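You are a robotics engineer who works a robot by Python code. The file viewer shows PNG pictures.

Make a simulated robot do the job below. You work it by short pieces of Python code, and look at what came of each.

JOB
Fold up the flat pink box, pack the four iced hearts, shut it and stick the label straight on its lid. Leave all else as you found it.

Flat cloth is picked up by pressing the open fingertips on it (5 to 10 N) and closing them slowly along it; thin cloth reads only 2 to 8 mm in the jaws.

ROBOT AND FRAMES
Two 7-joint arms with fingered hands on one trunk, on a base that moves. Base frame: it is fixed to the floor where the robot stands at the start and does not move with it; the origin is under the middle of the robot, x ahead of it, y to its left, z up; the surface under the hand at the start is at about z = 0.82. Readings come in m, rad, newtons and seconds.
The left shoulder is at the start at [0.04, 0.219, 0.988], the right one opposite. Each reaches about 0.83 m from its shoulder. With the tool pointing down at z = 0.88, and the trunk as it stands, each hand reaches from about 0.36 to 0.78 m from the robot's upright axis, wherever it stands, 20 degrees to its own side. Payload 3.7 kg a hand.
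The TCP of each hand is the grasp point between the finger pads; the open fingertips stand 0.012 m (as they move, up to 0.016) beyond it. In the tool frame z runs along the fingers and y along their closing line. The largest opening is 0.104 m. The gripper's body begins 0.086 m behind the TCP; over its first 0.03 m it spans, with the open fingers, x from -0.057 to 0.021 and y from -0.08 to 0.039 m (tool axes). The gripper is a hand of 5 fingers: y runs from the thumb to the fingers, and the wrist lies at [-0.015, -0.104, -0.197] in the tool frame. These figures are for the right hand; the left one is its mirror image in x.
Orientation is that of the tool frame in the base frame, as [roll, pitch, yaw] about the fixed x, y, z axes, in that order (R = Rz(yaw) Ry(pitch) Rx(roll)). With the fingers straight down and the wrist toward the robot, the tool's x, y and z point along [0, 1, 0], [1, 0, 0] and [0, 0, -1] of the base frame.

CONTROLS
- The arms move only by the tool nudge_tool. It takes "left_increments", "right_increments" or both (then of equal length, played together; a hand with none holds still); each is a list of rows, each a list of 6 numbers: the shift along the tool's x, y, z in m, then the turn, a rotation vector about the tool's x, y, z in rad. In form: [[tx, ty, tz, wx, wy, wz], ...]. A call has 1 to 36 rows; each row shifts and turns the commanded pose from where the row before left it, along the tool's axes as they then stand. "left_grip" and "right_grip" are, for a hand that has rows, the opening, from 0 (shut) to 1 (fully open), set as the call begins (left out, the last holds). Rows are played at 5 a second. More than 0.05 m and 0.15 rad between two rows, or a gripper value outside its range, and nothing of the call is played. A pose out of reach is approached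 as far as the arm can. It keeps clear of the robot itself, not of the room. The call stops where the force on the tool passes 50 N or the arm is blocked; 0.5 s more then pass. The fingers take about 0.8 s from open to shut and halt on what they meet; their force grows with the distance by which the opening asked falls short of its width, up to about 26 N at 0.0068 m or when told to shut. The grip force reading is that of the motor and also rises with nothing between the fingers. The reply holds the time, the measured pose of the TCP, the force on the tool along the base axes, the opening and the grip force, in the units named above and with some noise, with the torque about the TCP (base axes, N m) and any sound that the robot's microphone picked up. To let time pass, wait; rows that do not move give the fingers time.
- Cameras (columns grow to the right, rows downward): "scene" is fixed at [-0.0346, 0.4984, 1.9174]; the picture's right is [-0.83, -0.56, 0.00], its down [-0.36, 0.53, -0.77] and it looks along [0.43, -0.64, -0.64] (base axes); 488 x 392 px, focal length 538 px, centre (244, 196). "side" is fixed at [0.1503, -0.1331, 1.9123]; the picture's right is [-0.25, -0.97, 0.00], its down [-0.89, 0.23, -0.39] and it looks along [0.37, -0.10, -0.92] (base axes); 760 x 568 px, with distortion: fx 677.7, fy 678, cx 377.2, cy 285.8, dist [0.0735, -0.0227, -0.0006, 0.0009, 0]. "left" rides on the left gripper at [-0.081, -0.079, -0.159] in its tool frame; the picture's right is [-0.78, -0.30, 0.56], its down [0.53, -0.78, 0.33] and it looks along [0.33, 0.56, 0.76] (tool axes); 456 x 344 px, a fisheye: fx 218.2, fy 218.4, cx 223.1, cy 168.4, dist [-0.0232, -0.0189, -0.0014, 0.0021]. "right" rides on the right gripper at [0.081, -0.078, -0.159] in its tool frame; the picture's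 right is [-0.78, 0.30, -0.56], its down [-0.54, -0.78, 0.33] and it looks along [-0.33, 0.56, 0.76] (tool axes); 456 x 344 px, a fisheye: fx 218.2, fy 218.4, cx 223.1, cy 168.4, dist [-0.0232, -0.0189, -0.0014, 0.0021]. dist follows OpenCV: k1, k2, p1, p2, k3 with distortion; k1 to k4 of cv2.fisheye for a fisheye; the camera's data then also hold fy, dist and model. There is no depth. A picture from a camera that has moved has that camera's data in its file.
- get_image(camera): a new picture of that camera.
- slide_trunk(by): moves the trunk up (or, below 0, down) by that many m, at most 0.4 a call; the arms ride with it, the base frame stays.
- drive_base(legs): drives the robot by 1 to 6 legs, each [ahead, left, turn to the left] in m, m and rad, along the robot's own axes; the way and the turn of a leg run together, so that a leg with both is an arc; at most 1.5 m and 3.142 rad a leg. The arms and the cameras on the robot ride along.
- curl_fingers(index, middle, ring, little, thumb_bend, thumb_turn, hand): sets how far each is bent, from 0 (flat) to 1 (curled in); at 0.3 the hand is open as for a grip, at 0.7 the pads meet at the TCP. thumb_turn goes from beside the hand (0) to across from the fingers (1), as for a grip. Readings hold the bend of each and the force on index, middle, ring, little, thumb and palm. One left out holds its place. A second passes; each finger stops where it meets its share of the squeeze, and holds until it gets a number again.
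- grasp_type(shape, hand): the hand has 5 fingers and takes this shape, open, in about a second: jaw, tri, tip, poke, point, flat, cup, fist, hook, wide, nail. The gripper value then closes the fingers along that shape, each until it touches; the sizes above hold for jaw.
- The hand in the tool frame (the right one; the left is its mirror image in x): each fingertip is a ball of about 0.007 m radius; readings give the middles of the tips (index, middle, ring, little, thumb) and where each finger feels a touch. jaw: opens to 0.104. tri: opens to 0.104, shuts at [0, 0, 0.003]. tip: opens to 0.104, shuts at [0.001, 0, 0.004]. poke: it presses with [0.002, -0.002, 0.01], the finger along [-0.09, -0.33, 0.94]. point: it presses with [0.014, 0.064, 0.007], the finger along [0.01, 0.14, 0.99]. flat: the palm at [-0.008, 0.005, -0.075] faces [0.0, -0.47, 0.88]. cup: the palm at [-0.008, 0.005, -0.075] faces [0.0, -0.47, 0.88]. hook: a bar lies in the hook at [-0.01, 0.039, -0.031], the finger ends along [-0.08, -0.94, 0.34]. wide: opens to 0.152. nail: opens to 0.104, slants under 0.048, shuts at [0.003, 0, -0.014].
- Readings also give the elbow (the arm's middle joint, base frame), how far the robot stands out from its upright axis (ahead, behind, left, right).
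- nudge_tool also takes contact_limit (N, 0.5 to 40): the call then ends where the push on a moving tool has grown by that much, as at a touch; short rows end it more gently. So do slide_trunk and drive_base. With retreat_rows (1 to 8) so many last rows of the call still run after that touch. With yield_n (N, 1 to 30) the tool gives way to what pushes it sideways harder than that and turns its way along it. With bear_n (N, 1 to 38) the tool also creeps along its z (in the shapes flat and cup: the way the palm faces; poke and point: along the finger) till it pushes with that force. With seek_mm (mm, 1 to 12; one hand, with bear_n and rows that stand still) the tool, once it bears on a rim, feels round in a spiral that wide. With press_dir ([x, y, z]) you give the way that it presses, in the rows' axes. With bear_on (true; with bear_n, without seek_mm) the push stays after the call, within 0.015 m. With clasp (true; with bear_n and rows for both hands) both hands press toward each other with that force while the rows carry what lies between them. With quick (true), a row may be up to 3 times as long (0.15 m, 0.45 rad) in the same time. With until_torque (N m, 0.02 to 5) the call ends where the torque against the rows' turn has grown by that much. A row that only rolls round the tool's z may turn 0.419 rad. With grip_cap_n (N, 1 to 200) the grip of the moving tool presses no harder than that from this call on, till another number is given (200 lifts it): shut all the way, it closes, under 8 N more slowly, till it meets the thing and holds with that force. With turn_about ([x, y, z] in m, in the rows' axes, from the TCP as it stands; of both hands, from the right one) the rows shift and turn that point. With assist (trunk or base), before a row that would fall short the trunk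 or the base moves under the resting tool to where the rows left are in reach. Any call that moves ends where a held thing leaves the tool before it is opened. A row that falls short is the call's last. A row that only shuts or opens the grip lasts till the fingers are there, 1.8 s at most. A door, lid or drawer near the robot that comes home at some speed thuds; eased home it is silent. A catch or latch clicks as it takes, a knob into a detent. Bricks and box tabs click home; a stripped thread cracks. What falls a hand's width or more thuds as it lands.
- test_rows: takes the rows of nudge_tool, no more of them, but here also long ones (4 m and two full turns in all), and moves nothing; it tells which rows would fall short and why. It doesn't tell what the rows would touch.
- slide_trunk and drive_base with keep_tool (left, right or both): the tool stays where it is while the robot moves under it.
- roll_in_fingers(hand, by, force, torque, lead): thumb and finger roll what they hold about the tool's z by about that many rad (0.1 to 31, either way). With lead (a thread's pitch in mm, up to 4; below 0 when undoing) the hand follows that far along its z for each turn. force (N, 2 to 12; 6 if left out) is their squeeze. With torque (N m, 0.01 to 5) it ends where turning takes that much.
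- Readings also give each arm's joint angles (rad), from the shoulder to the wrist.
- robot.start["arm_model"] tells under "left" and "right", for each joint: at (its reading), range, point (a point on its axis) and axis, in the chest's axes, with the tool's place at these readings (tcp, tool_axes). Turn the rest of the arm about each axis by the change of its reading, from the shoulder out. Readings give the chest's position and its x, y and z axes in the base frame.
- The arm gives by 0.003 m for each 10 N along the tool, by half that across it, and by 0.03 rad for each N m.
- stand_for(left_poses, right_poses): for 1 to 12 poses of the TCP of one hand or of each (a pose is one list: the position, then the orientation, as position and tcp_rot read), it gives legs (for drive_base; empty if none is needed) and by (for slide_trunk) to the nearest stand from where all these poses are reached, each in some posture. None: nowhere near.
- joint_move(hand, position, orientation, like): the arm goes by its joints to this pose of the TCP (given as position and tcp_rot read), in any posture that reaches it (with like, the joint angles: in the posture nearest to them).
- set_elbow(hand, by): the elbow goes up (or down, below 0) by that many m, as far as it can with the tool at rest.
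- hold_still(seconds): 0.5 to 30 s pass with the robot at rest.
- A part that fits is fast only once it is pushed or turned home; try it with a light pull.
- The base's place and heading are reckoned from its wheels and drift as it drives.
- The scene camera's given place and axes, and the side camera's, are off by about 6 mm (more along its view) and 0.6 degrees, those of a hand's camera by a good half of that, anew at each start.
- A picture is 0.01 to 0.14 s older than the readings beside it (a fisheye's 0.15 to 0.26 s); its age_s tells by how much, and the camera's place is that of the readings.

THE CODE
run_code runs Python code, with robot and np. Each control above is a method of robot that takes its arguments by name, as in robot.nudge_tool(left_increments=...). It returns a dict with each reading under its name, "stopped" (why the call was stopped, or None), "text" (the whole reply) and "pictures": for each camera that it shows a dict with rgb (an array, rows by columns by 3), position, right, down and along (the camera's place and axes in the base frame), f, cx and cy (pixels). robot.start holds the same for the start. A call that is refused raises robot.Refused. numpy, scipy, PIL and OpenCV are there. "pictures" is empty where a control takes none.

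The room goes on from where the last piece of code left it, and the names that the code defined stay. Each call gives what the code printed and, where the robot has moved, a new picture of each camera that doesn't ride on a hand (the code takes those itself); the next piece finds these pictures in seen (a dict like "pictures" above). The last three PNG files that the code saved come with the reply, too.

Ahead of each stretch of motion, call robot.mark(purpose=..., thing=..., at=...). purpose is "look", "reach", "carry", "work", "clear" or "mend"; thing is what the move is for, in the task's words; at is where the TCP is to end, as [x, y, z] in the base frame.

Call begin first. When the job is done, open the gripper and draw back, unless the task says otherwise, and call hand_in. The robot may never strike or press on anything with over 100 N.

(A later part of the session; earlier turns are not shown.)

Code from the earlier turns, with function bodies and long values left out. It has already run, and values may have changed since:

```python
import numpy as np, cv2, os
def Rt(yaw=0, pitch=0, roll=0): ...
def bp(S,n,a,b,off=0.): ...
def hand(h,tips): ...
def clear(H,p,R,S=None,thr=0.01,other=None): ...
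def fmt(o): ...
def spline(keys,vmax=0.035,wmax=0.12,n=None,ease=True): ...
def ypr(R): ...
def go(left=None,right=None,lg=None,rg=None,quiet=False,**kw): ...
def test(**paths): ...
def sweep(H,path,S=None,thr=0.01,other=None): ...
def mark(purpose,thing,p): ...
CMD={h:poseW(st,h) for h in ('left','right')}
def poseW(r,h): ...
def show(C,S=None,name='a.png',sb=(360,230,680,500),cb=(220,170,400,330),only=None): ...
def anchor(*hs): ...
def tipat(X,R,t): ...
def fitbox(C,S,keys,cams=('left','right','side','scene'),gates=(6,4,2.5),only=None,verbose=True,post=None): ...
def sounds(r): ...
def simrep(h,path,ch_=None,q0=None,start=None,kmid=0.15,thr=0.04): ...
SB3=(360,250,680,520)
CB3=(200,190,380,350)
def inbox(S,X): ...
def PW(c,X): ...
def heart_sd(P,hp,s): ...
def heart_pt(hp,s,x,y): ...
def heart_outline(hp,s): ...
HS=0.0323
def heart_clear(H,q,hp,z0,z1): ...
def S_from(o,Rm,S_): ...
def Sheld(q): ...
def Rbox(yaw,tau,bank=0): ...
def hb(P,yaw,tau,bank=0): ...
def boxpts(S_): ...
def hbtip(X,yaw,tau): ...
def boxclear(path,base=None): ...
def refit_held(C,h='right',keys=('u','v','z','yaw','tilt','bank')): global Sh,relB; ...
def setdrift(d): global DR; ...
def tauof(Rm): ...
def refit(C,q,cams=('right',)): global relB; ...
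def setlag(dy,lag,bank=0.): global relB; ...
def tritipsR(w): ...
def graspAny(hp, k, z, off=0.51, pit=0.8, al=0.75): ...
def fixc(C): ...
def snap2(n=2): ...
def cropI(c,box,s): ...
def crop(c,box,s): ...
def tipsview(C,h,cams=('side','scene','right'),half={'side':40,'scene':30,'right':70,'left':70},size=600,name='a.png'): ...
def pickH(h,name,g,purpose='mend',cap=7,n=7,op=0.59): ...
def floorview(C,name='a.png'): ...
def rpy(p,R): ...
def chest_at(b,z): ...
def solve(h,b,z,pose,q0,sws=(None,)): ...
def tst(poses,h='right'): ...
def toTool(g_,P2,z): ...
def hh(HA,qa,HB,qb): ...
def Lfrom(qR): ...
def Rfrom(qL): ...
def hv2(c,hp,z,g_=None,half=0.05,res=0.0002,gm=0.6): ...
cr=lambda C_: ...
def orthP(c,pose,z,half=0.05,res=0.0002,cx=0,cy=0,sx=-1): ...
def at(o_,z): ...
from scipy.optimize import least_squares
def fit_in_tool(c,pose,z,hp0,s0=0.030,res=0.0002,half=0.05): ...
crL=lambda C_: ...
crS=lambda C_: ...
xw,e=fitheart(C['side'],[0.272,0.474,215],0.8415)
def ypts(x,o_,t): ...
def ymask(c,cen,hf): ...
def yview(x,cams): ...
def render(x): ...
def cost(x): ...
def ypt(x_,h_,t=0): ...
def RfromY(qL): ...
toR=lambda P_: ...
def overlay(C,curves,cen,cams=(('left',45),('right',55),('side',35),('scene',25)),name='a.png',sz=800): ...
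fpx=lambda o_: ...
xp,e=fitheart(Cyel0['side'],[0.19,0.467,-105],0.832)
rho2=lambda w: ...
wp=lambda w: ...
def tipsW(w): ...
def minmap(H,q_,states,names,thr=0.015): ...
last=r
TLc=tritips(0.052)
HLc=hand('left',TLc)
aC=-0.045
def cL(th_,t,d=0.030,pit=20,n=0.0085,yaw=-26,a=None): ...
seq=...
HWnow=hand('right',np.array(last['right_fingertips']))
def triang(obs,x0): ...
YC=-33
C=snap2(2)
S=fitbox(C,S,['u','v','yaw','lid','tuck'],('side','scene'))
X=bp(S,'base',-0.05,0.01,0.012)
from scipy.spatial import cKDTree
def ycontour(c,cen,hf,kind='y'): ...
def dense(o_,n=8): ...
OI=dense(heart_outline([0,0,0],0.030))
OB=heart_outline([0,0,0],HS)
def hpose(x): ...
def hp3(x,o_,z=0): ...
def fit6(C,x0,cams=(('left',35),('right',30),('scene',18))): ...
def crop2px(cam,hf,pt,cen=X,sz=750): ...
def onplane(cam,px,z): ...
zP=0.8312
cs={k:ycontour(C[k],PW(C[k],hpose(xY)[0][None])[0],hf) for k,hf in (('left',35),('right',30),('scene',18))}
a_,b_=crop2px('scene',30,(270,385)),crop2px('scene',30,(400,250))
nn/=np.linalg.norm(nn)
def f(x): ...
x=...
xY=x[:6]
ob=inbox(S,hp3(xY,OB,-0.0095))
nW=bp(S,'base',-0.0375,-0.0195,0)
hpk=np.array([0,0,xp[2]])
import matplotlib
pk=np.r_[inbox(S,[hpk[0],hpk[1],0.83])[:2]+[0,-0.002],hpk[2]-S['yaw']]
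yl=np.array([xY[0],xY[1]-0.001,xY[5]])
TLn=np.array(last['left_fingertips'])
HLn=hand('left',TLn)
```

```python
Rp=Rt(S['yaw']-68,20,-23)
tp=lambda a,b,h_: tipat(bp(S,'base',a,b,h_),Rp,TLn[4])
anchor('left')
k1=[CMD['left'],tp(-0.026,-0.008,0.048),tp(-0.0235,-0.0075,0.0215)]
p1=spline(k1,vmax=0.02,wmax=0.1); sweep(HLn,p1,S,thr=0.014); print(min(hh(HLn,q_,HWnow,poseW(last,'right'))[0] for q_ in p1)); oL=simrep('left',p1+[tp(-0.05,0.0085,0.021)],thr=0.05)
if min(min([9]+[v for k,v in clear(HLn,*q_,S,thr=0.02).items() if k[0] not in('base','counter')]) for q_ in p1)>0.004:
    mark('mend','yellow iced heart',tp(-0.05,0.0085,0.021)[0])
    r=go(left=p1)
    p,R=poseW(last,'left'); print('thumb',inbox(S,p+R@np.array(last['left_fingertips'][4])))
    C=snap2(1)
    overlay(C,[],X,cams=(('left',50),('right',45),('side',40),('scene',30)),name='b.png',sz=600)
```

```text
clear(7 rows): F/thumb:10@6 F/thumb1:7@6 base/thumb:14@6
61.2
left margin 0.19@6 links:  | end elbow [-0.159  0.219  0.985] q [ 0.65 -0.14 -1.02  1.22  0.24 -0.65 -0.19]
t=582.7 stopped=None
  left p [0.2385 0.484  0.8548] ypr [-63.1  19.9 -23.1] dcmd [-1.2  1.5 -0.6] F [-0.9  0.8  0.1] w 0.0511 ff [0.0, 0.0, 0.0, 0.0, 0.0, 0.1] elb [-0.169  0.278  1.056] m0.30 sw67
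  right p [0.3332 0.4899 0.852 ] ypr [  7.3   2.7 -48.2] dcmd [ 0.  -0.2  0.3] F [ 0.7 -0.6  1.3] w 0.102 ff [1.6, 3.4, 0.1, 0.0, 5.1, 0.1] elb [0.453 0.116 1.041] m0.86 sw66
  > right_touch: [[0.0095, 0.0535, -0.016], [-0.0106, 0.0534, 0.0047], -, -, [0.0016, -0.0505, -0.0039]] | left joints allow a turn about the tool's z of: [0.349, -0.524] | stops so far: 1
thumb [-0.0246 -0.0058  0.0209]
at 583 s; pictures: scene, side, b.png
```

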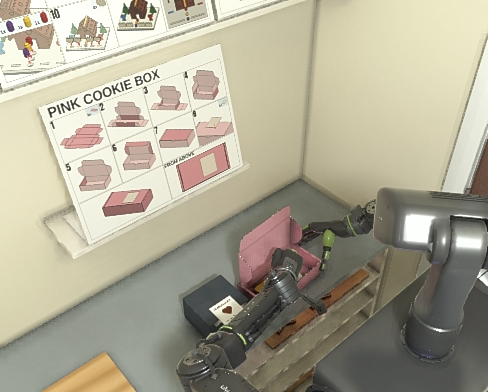

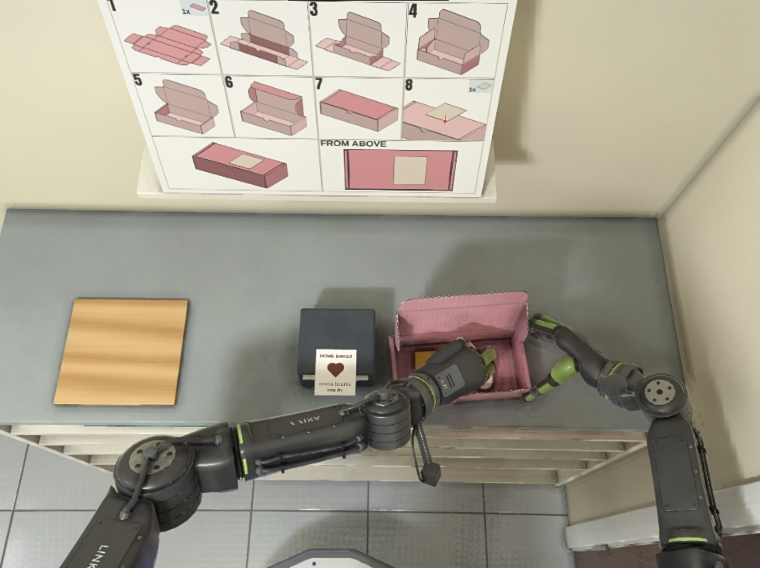

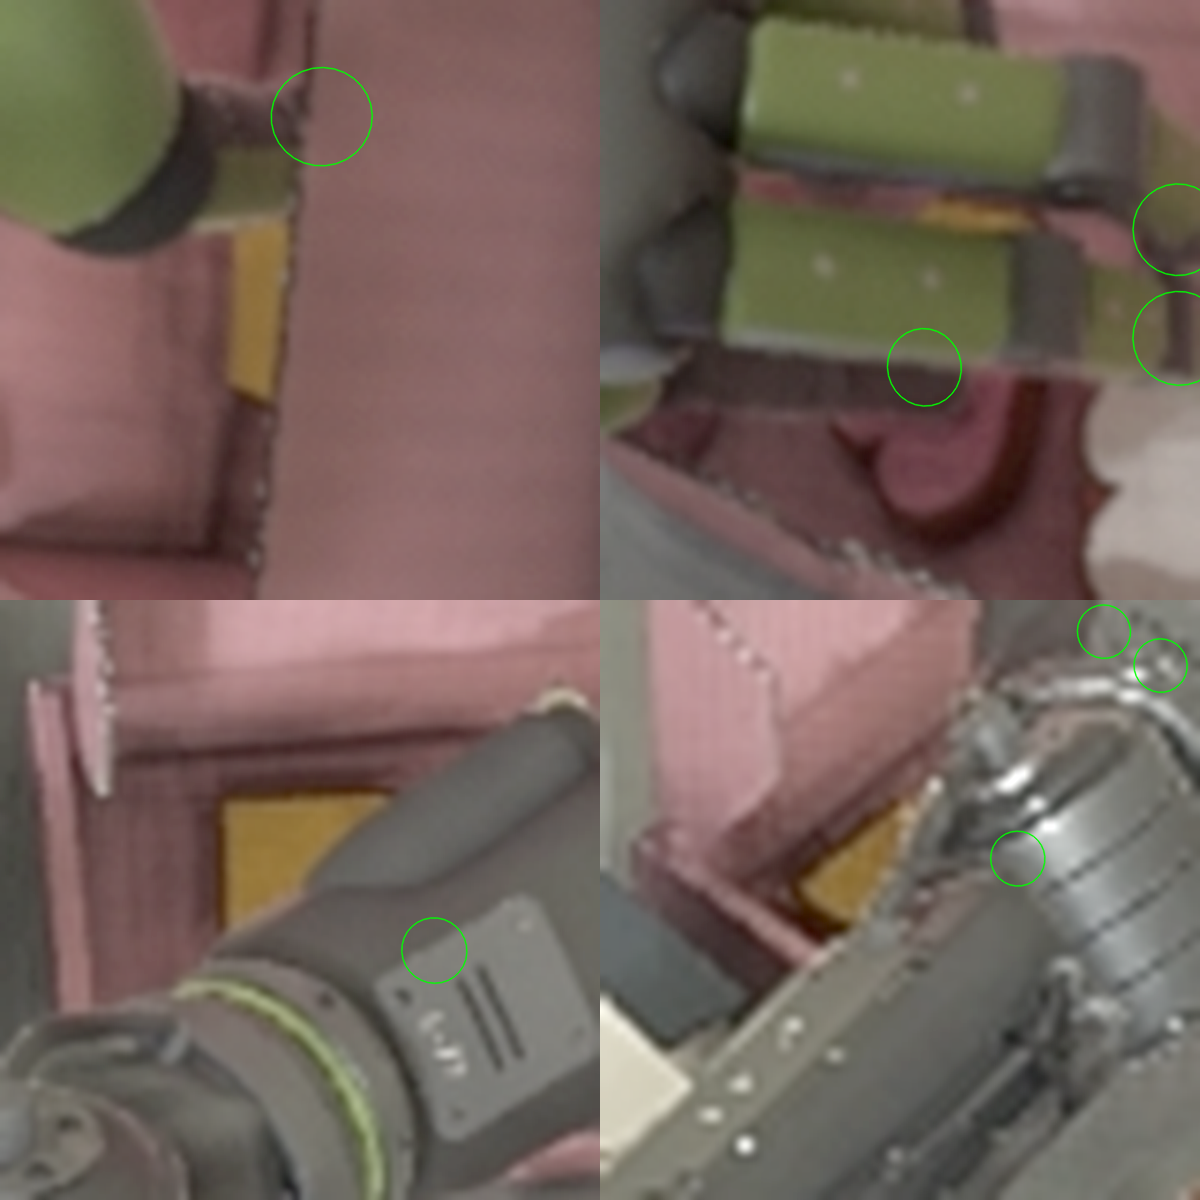

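```python
off=np.array([0.0011,-0.0017,0.0006])
p2=[tp(a+off[0],b+off[1],0.0208+off[2]) for a,b in [(-0.030,-0.001),(-0.037,0.003),(-0.044,0.006),(-0.051,0.008)]]
r=go(left=p2,contact_limit=3.0)
anchor('left')
p,R=poseW(last,'left'); print('thumb',inbox(S,p+R@np.array(last['left_fingertips'][4])),sounds(r))
C=snap2(2)
overlay(C,[],X,cams=(('left',50),('right',45),('side',40),('scene',30)),name='b.png',sz=600)
```

```text
t=584.4 stopped=None
  left p [0.2106 0.4941 0.8557] ypr [-63.1  19.9 -23.1] dcmd [-1.5  0.1  0.4] F [ 0.6 -0.6  0.5] w 0.0511 ff [0.0, 0.0, 0.0, 0.0, 0.3, 0.0] elb [-0.191  0.284  1.057] m0.38 sw69
  right p [0.3331 0.4898 0.8517] ypr [  7.3   2.7 -48.2] dcmd [-0.  -0.3  0. ] F [ 0.9 -0.8  0.3] w 0.1034 ff [0.8, 4.1, 0.0, 0.1, 5.0, 0.0] elb [0.453 0.116 1.041] m0.86 sw66
  > right_touch: [[0.0094, 0.0536, -0.0158], [-0.009, 0.0539, 0.0042], -, -, [0.0016, -0.0505, -0.0038]] | left joints allow a turn about the tool's z of: [0.349, -0.698] | stops so far: 1
thumb [-0.0514  0.0067  0.0218] []
at 584 s; pictures: scene, side, b.png
```

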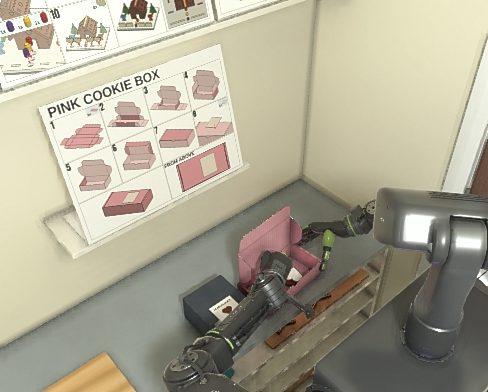

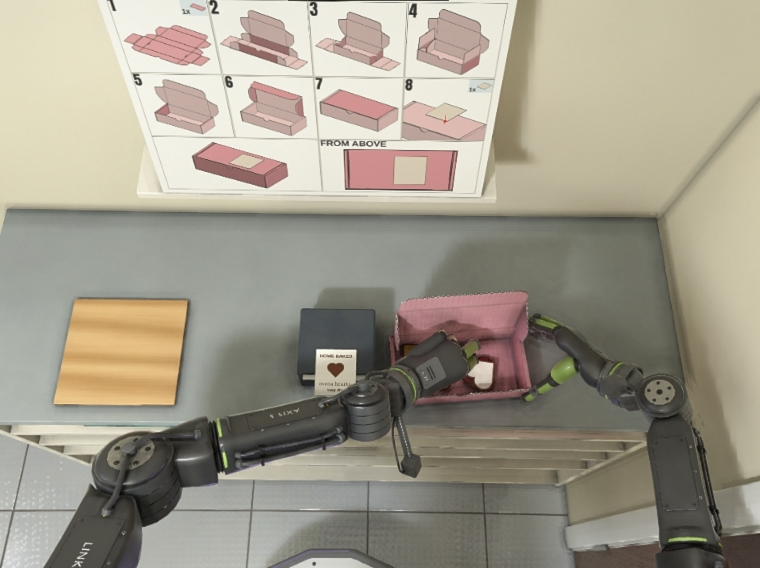

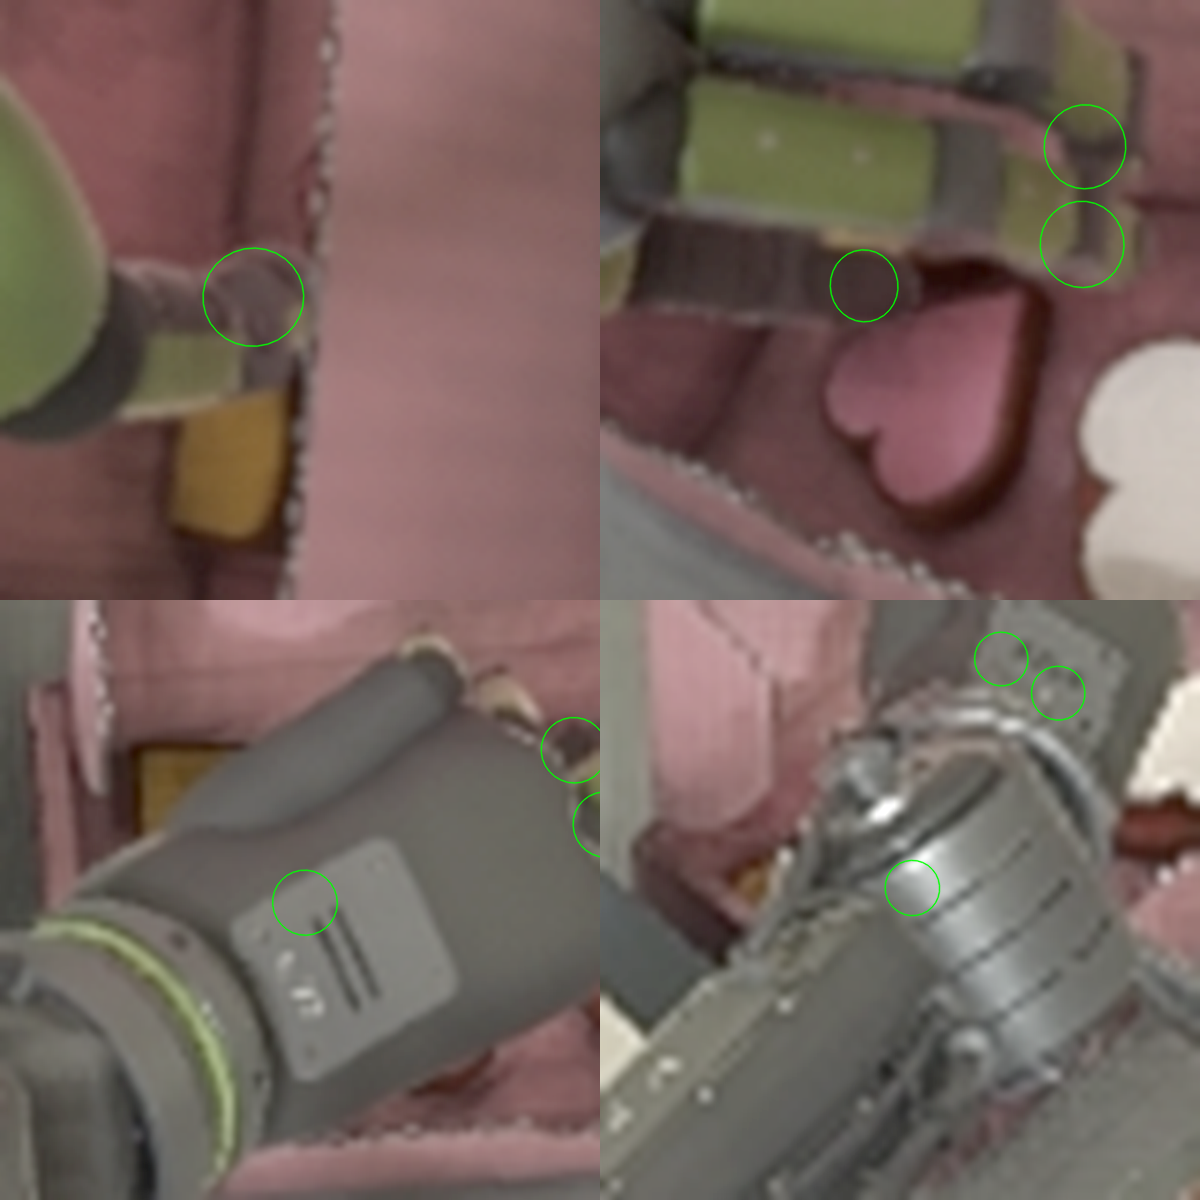

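```python
l0=CMD['left']
mid=(np.array([0.196,0.452,0.99]),Rt(-44,16,-6))
pL=spline([l0,(l0[0]+[0.004,-0.004,0.032],l0[1],0.012),(l0[0]+[0.0,-0.028,0.085],Rt(-56,19,-17)),mid],vmax=0.033)
sweep(HLn,pL,S,thr=0.015)
mark('reach','pink box lid',cL(S['lid'],S['tuck'],0.028,18,0.022,YC)[0])
r=go(left=pL)
C=snap2(2)
S=fitbox(C,S,['u','v','yaw','lid','tuck'],('side','scene'))
overlay(C,[],X,cams=(('left',45),('right',45),('side',40),('scene',30)),name='b.png',sz=700)
show(C,S,'a.png',SB3,CB3)
```

```text
clear(8 rows): K/middle:14@0 lid/little:12@0 lid/little1:12@0 lid/middle:14@0 wL/palm:15@0
t=586.3 stopped=None
  left p [0.1966 0.4532 0.9905] ypr [-43.9  16.2  -5.8] dcmd [0.6 1.2 0.5] F [-0.1  0.4 -0.3] w 0.0512 ff [0.1, 0.0, 0.0, 0.1, 0.1, 0.1] elb [-0.201  0.307  1.091] m0.40 sw62
  right p [0.3331 0.4898 0.8519] ypr [  7.4   2.8 -48.2] dcmd [-0.  -0.3  0.2] F [-0.3 -0.9  0.9] w 0.1018 ff [1.4, 3.2, 0.0, 0.0, 5.1, 0.1] elb [0.453 0.118 1.04 ] m0.86 sw66
  > right_touch: [[0.0092, 0.0535, -0.0159], [-0.0103, 0.0543, 0.0049], -, -, [0.0008, -0.0502, -0.0025]] | left joints allow a turn about the tool's z of: [1.92, -1.047] | stops so far: 1
{'u': 0.2325, 'v': 0.483, 'yaw': 5.2, 'F': 90.5, 'K': 90.5, 'lid': -4.1, 'eKL': 90.0, 'eKR': 90.0, 'eFL': 90.0, 'oL': 90.0, 'sL': 90.0, 'iL': 90.0, 'eFR': 90.0, 'z': 0.8206, 'tilt': 0.0, 'bank': 0.0, 'wR': 95.0, 'oR': 90.0, 'wL': 91.7, 'sR': 90.0, 'iR': 90.0, 'tuck': 4.5} med 0.15 {'side': (284, 2980), 'scene': (165, 1394)}
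at 586 s; pictures: scene, side, b.png, a.png
```

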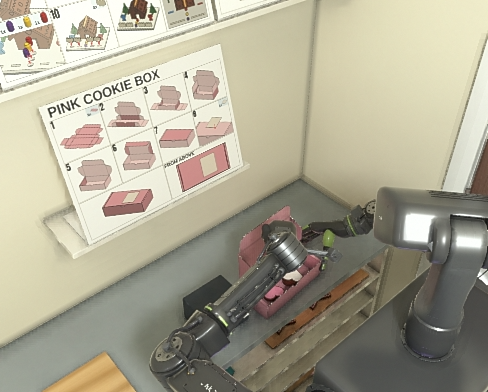

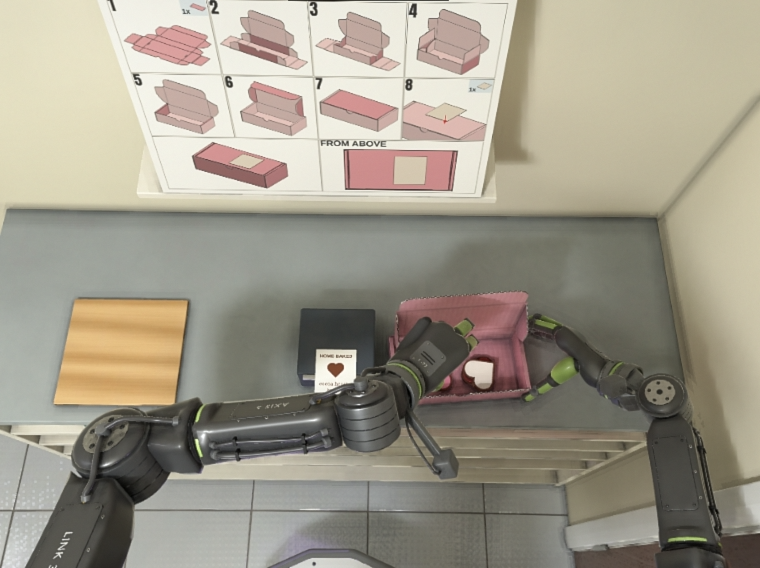

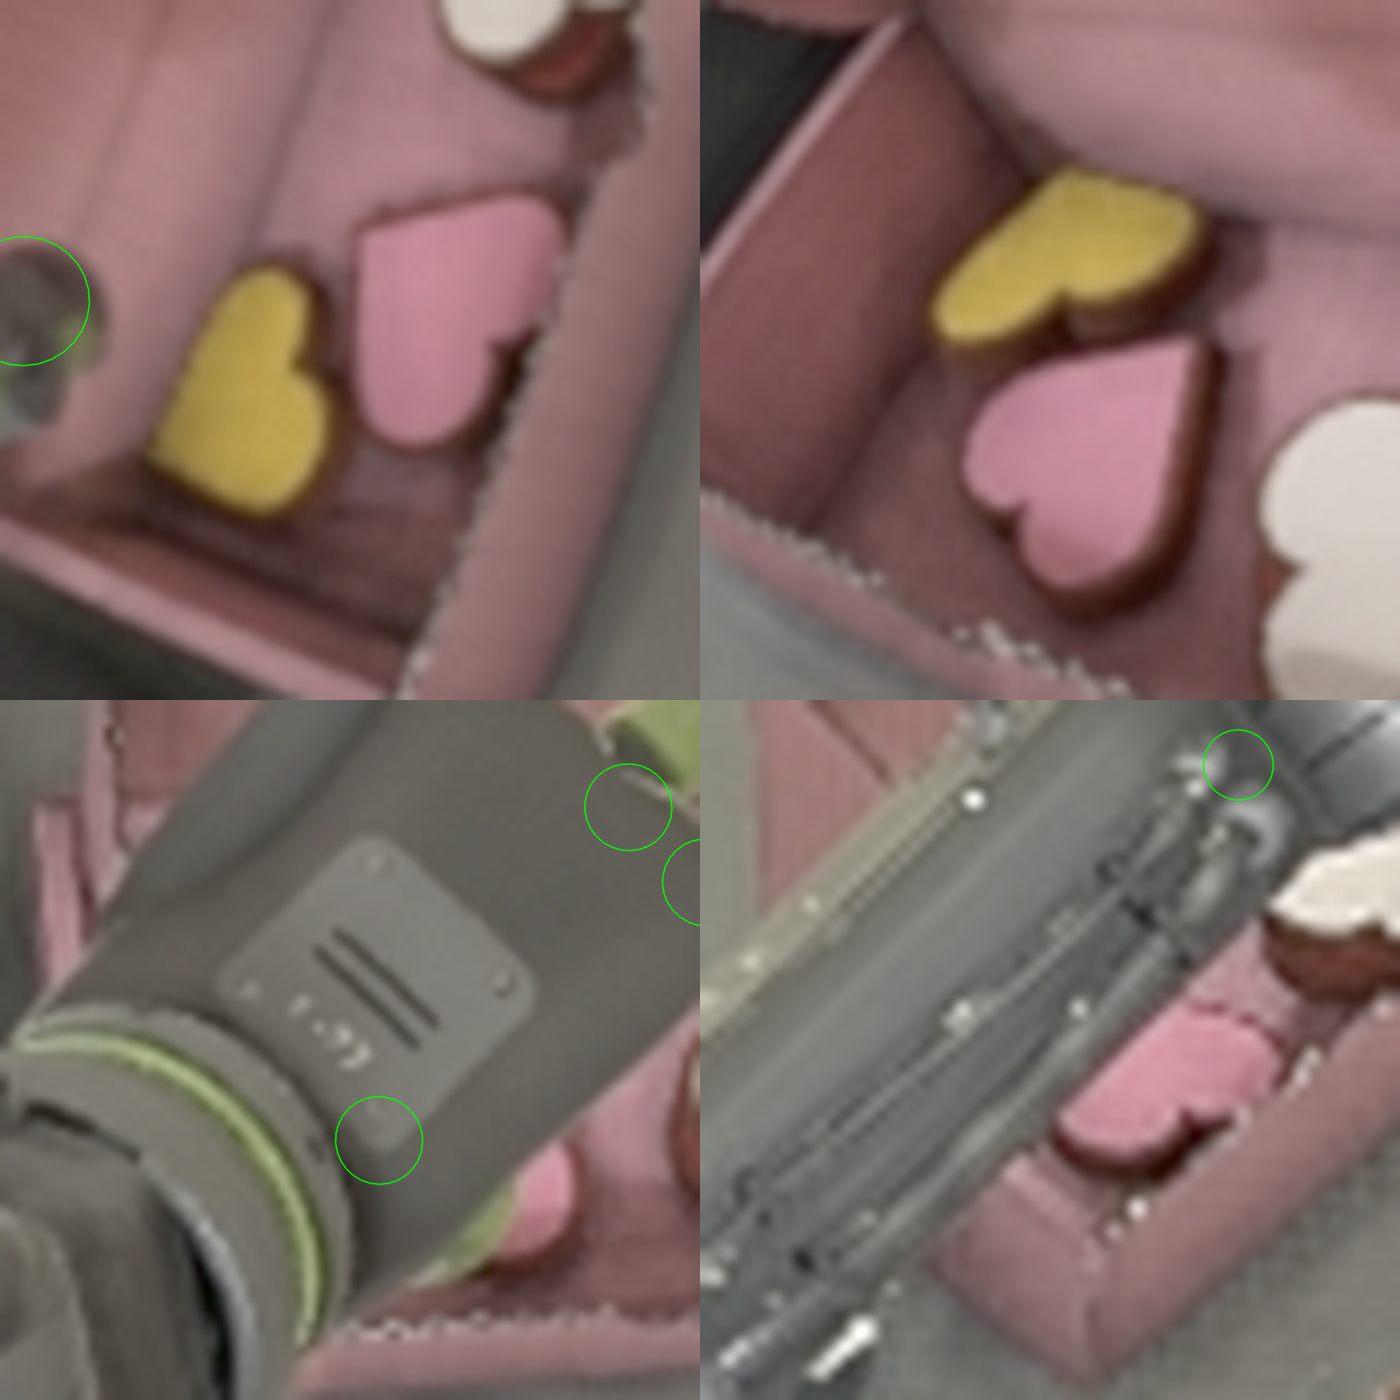

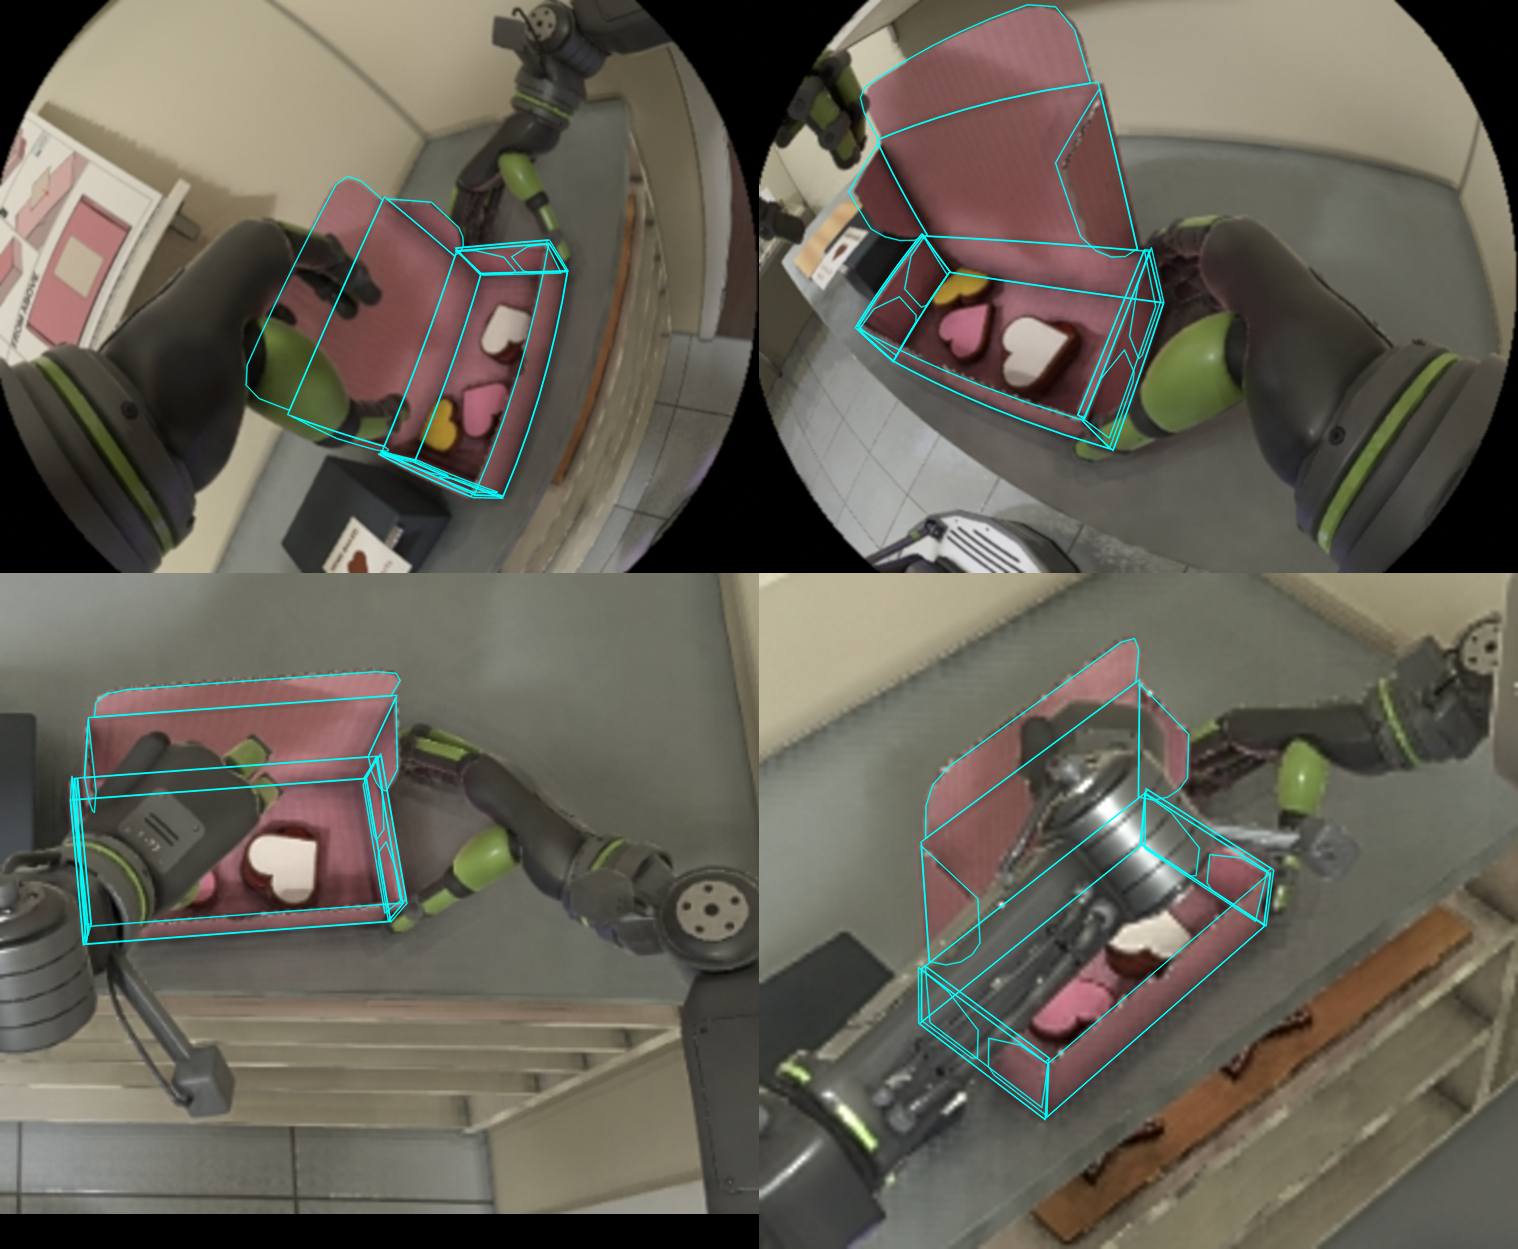

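```python
import inspect
C=snap2(2)
show(C,S,'a.png',SB3,CB3)
from PIL import Image
im=np.concatenate([C['left']['rgb'],C['right']['rgb']],1)
Image.fromarray(im.astype(np.uint8)).resize((1824,688),Image.LANCZOS).save('b.png')
Image.fromarray(C['side']['rgb'].astype(np.uint8)).resize((1520,1136),Image.LANCZOS).save('c.png')
print(last['text'])
print(seq)
```

```text
time_s: 586.3
left_position: [0.3909, -0.3036, 0.9905]
left_tcp_rot: [2.858, -0.102, 0.554]
left_contact_force: [0.4, 0.0, -0.3]
left_moment: [0.0, -0.01, 0.01]
left_gripper_width: 0.0512
left_grasp_force: 0.0
left_shape: tri
left_bend: [0.5, 0.5, 0.95, 0.96, 0.5, 1.0]
left_finger forces: [0.1, 0.0, 0.0, 0.1, 0.1, 0.1]
left_fingertips: [[-0.0092, 0.0331, 0.0035], [0.0081, 0.0332, 0.0044], [0.0251, -0.0083, -0.0555], [0.0362, -0.008, -0.0616], [-0.0003, -0.0335, 0.0031]]
left_joint angles: [1.112, -0.003, -1.333, 1.621, 0.408, -1.173, 0.768]
left_elbow: [0.3486, 0.1146, 1.0908]
right_position: [0.3925, -0.4449, 0.8519]
right_tcp_rot: [3.092, -0.842, 1.449]
right_contact_force: [-0.8, 0.5, 0.9]
right_moment: [0.03, 0.0, 0.01]
right_gripper_width: 0.1018
right_grasp_force: 7.3
right_shape: wide
right_bend: [0.29, 0.3, 0.33, 0.34, 0.33, 0.97]
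right_finger forces: [1.4, 3.2, 0.0, 0.0, 5.1, 0.1]
right_fingertips: [[0.0064, 0.063, -0.0001], [-0.0109, 0.0588, 0.0045], [-0.0268, 0.0561, 0.0009], [-0.0429, 0.0522, -0.0169], [0.0004, -0.0577, 0.0029]]
right_touch: [[0.0092, 0.0535, -0.0159], [-0.0103, 0.0543, 0.0049], -, -, [0.0008, -0.0502, -0.0025]]
right_joint angles: [0.403, 0.864, -0.428, 1.122, 2.005, -0.944, -0.379]
right_elbow: [-0.0031, -0.4682, 1.0404]
left joints allow a turn about the tool's z of: [1.92, -1.047]
trunk travel left (down, up): [-0.464, 0.008]
robot x, y, heading: [-0.0199, 0.0067, -0.263]
stands out: [0.595, 0.293, 0.273, 0.561]
chest position: [-0.019, 0.0054, 1.2271]
chest axes: [[0.9662, -0.2578, -0.0023], [0.2578, 0.9662, 0.0023], [0.0016, -0.0028, 1.0]]
stops so far: 1
[(-5.5, 4.5, 0.028, 10, 0.022), (5, 10, 0.029, 12, 0.012), (20, 12, 0.03, 15, 0.0085), (35, 14, 0.03, 18, 0.0085), (50, 15, 0.03, 20, 0.0085), (65, 16, 0.03, 20, 0.0085), (78, 17, 0.03, 20, 0.0085), (88.5, 20, 0.03, 20, 0.0085), (88, 32, 0.03, 22, 0.0085), (87, 45, 0.03, 25, 0.0085), (85, 60, 0.03, 28, 0.0085), (81, 74, 0.03, 30, 0.0085), (77, 82, 0.03, 30, 0.0085), (68, 93, 0.03, 30, 0.0085), (60, 105, 0.03, 28, 0.0085), (67, 108, 0.029, 20, 0.0085)]
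at 586 s; pictures: a.png, b.png, c.png
```

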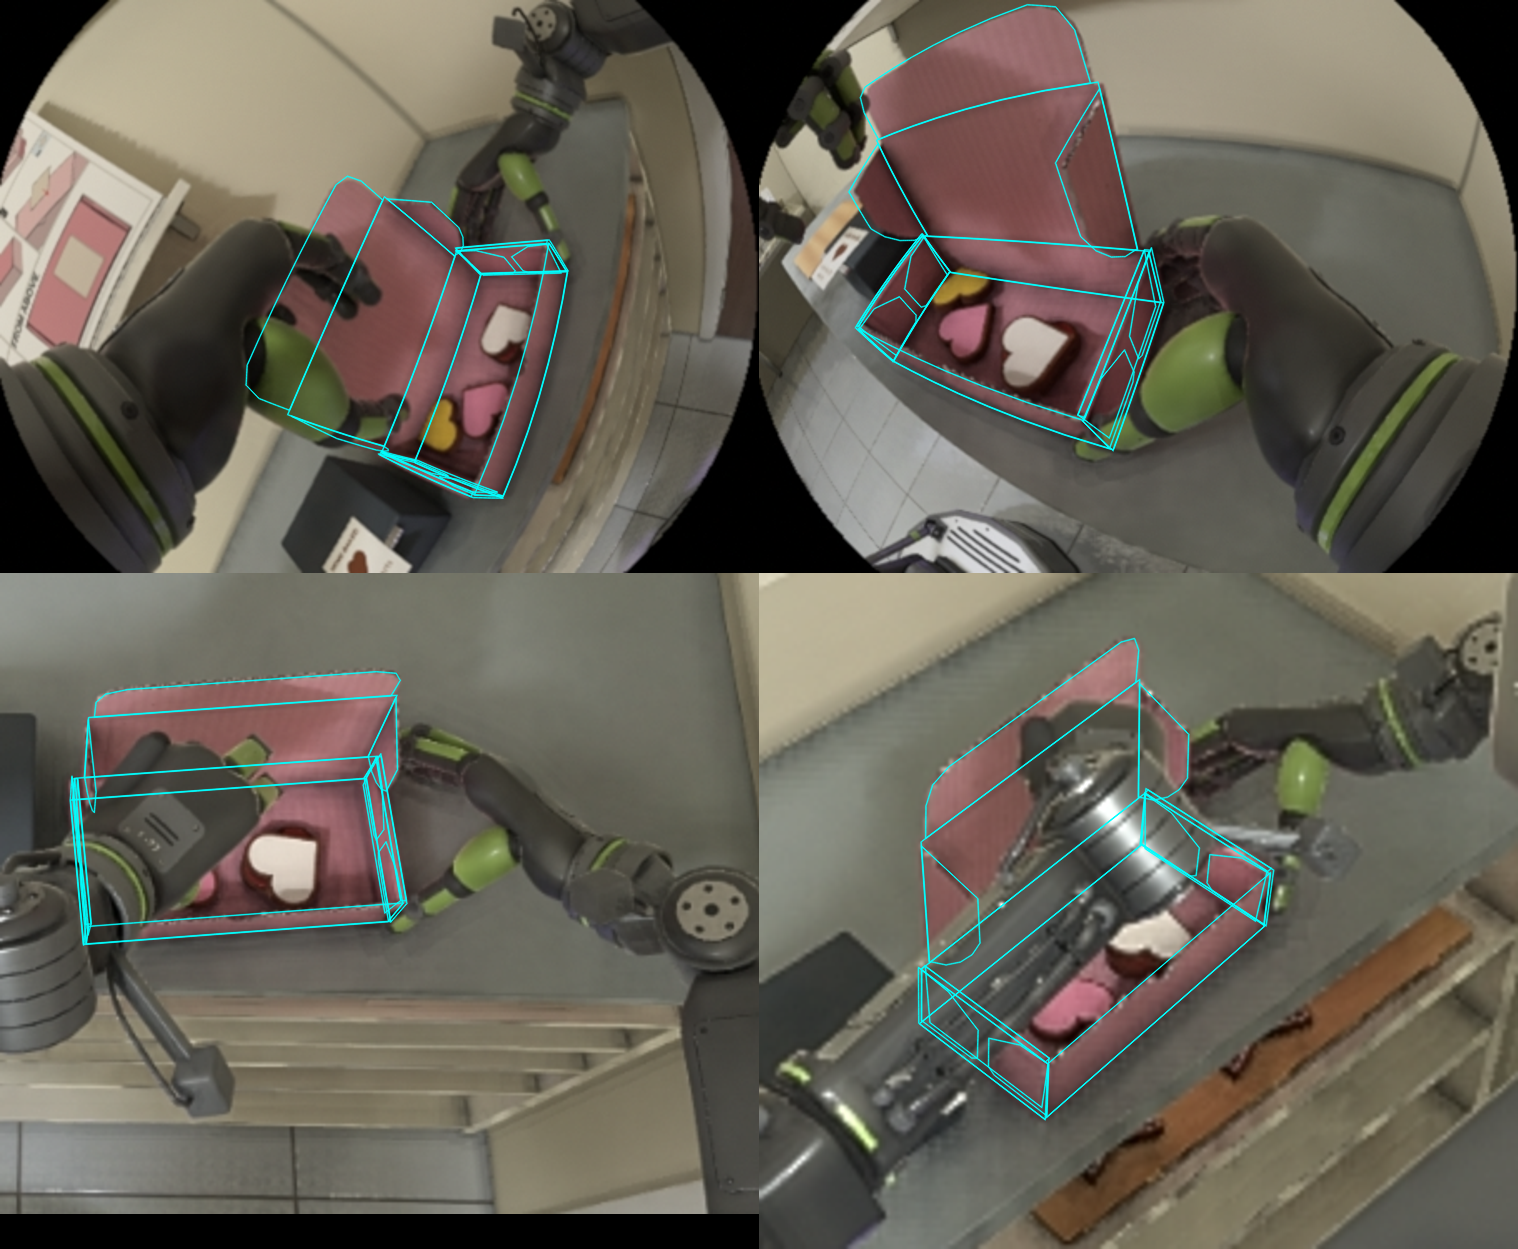

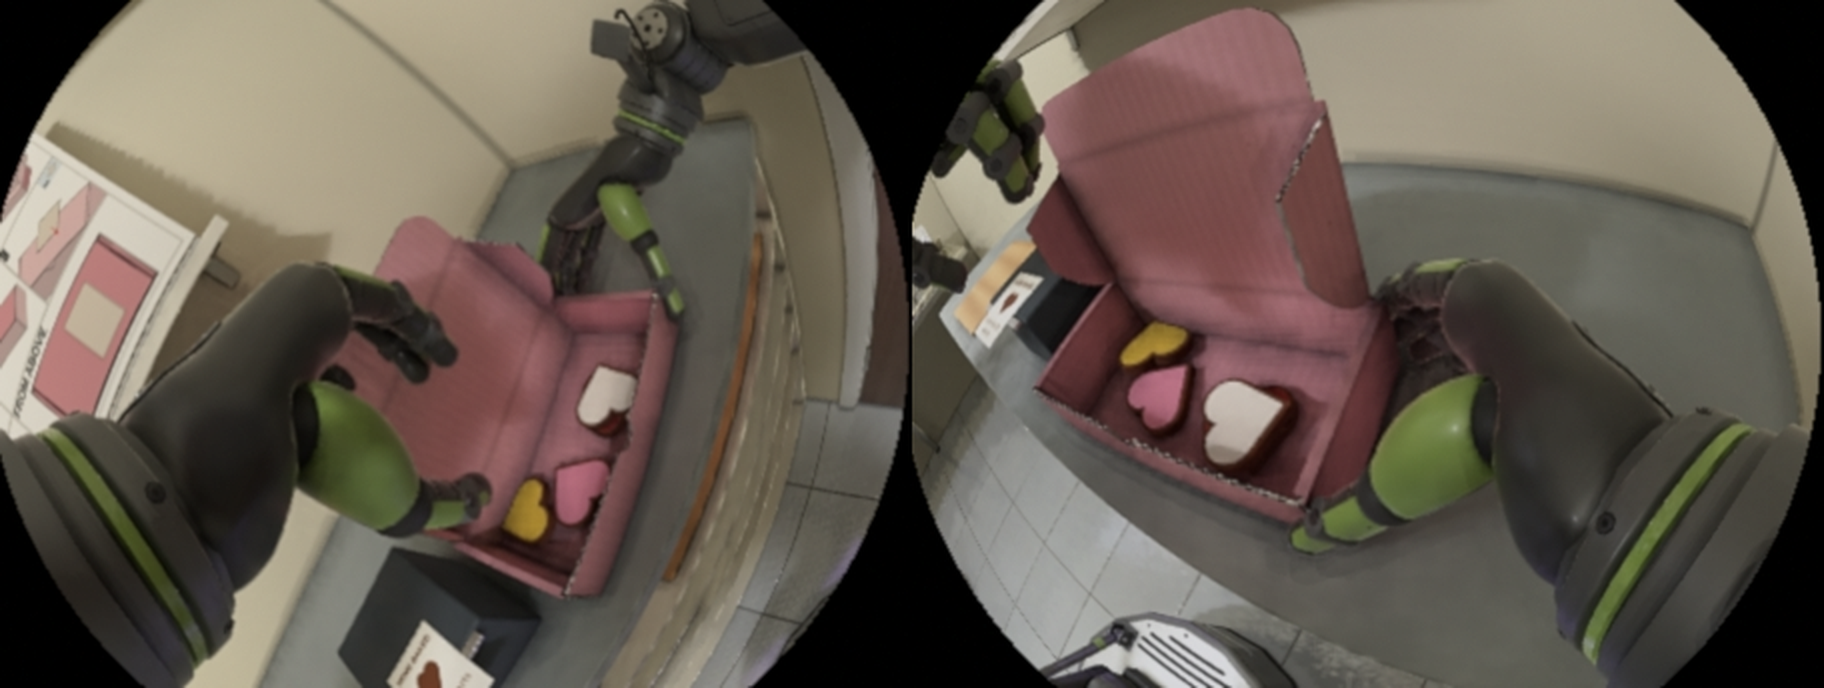

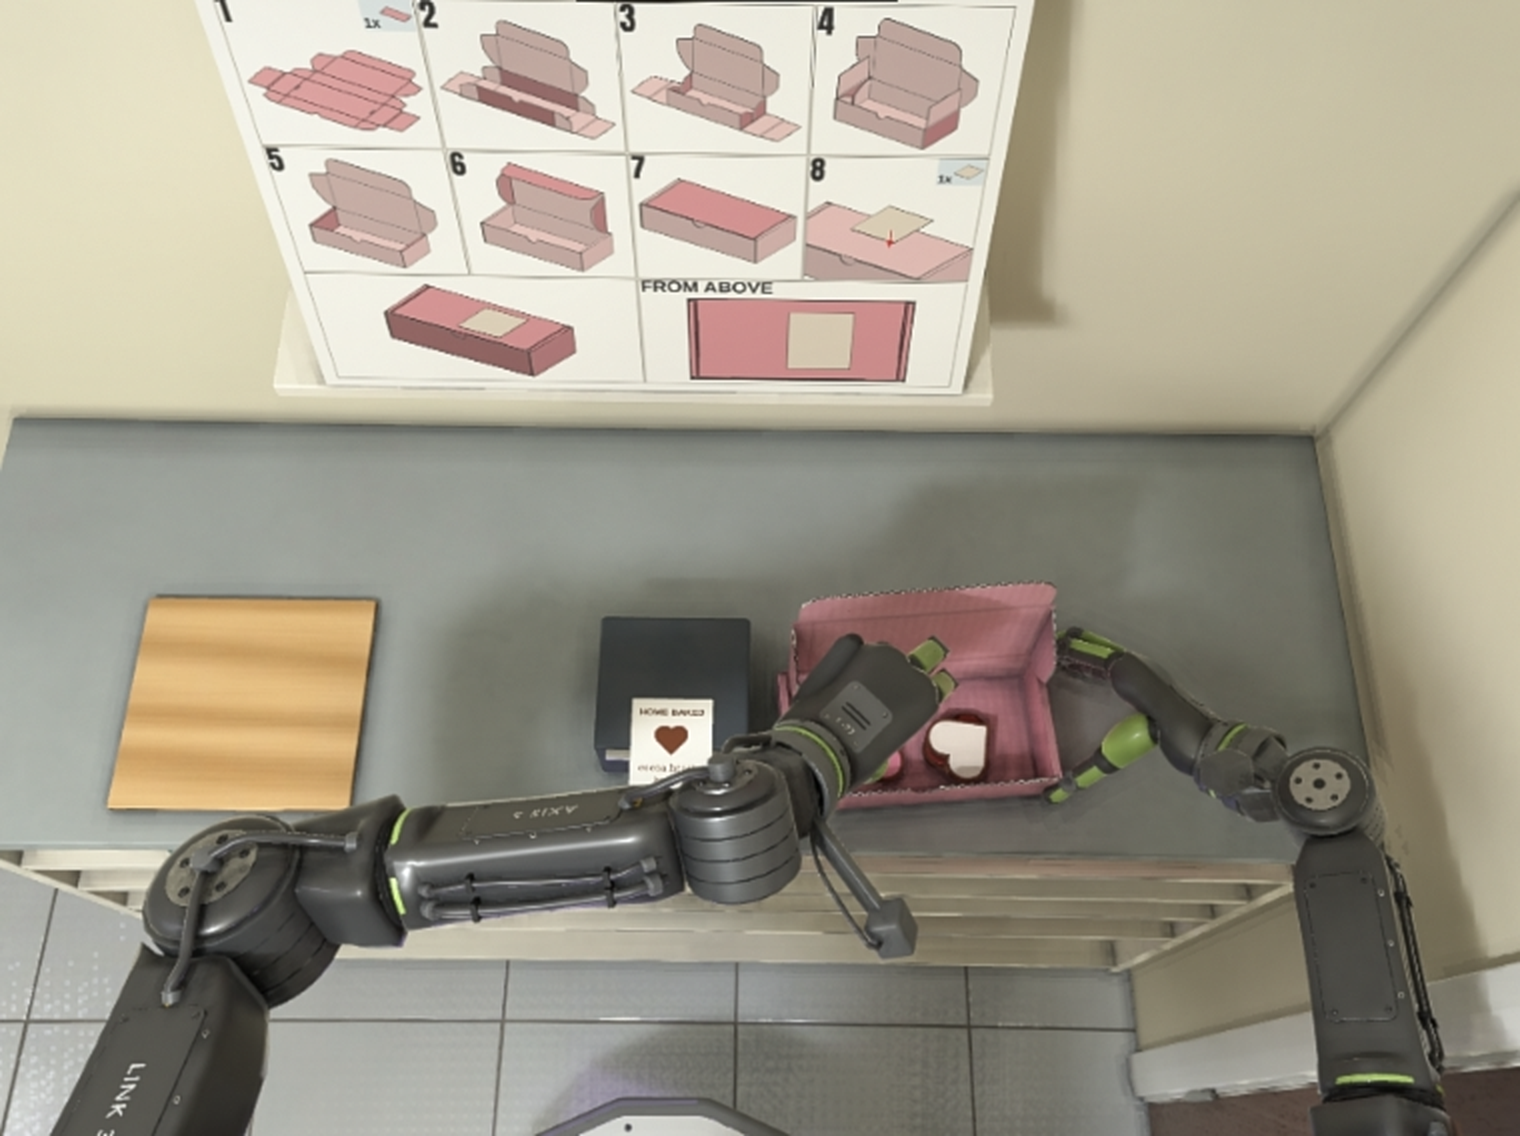

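```python
anchor('left')
L0,T0=S['lid'],S['tuck']; YC=-33
print(aC,TLc)
keys=[CMD['left'],cL(L0,T0,0.063,18,-0.030,YC),cL(L0,T0,0.061,18,0.004,YC),cL(L0,T0,0.046,18,0.020,YC),cL(L0,T0,0.028,18,0.022,YC)]
for k in keys: print(k[0].round(4),np.round(ypr(k[1]),1))
try:
    path=spline(keys,0.02,0.08)
    print(len(path))
    sweep(HLc,path,S,0.012)
    print(test(left=path))
    simrep('left',path)
except Exception as e:
    import traceback; traceback.print_exc()
print(last['left_fingertips'])
a=Image.fromarray(C['left']['rgb'].astype(np.uint8)).crop((230,150,350,310)).resize((720,960),Image.LANCZOS)
b=Image.fromarray(C['right']['rgb'].astype(np.uint8)).crop((60,130,220,270)).resize((1097,960),Image.LANCZOS)
im=Image.new('RGB',(1817,960)); im.paste(a,(0,0)); im.paste(b,(720,0)); im.save('a.png')
```

```text
-0.045 [[-0.008   0.033   0.0037]
 [ 0.009   0.033   0.0037]
 [ 0.0255 -0.008  -0.057 ]
 [ 0.036  -0.0095 -0.062 ]
 [ 0.     -0.0345  0.003 ]]
[0.1966 0.4532 0.9905] [-43.9  16.2  -5.8]
[0.2002 0.5333 1.0452] [-27.8  18.   -0. ]
[0.1971 0.5672 1.0438] [-27.8  18.   -0. ]
[0.1956 0.5834 1.029 ] [-27.8  18.   -0. ]
[0.1954 0.5857 1.0111] [-27.8  18.   -0. ]
10
clear(10 rows): tuck/thumb:3@9 tuck/thumb1:11@9
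test: every row is in reach
left fingertips at the last pose, as now bent (base frame): [[0.536, -0.364, 1.016], [0.547, -0.351, 1.017], [0.517, -0.301, 1.061], [0.522, -0.291, 1.067], [0.494, -0.314, 0.997]]
None
left margin 0.05@9 links:  | end elbow [-0.099  0.267  1.069] q [ 0.95 -0.35 -0.71  1.07  0.06 -1.08  0.41]
[[-0.0092, 0.0331, 0.0035], [0.0081, 0.0332, 0.0044], [0.0251, -0.0083, -0.0555], [0.0362, -0.008, -0.0616], [-0.0003, -0.0335, 0.0031]]
at 586 s; pictures: scene, side, a.png
```

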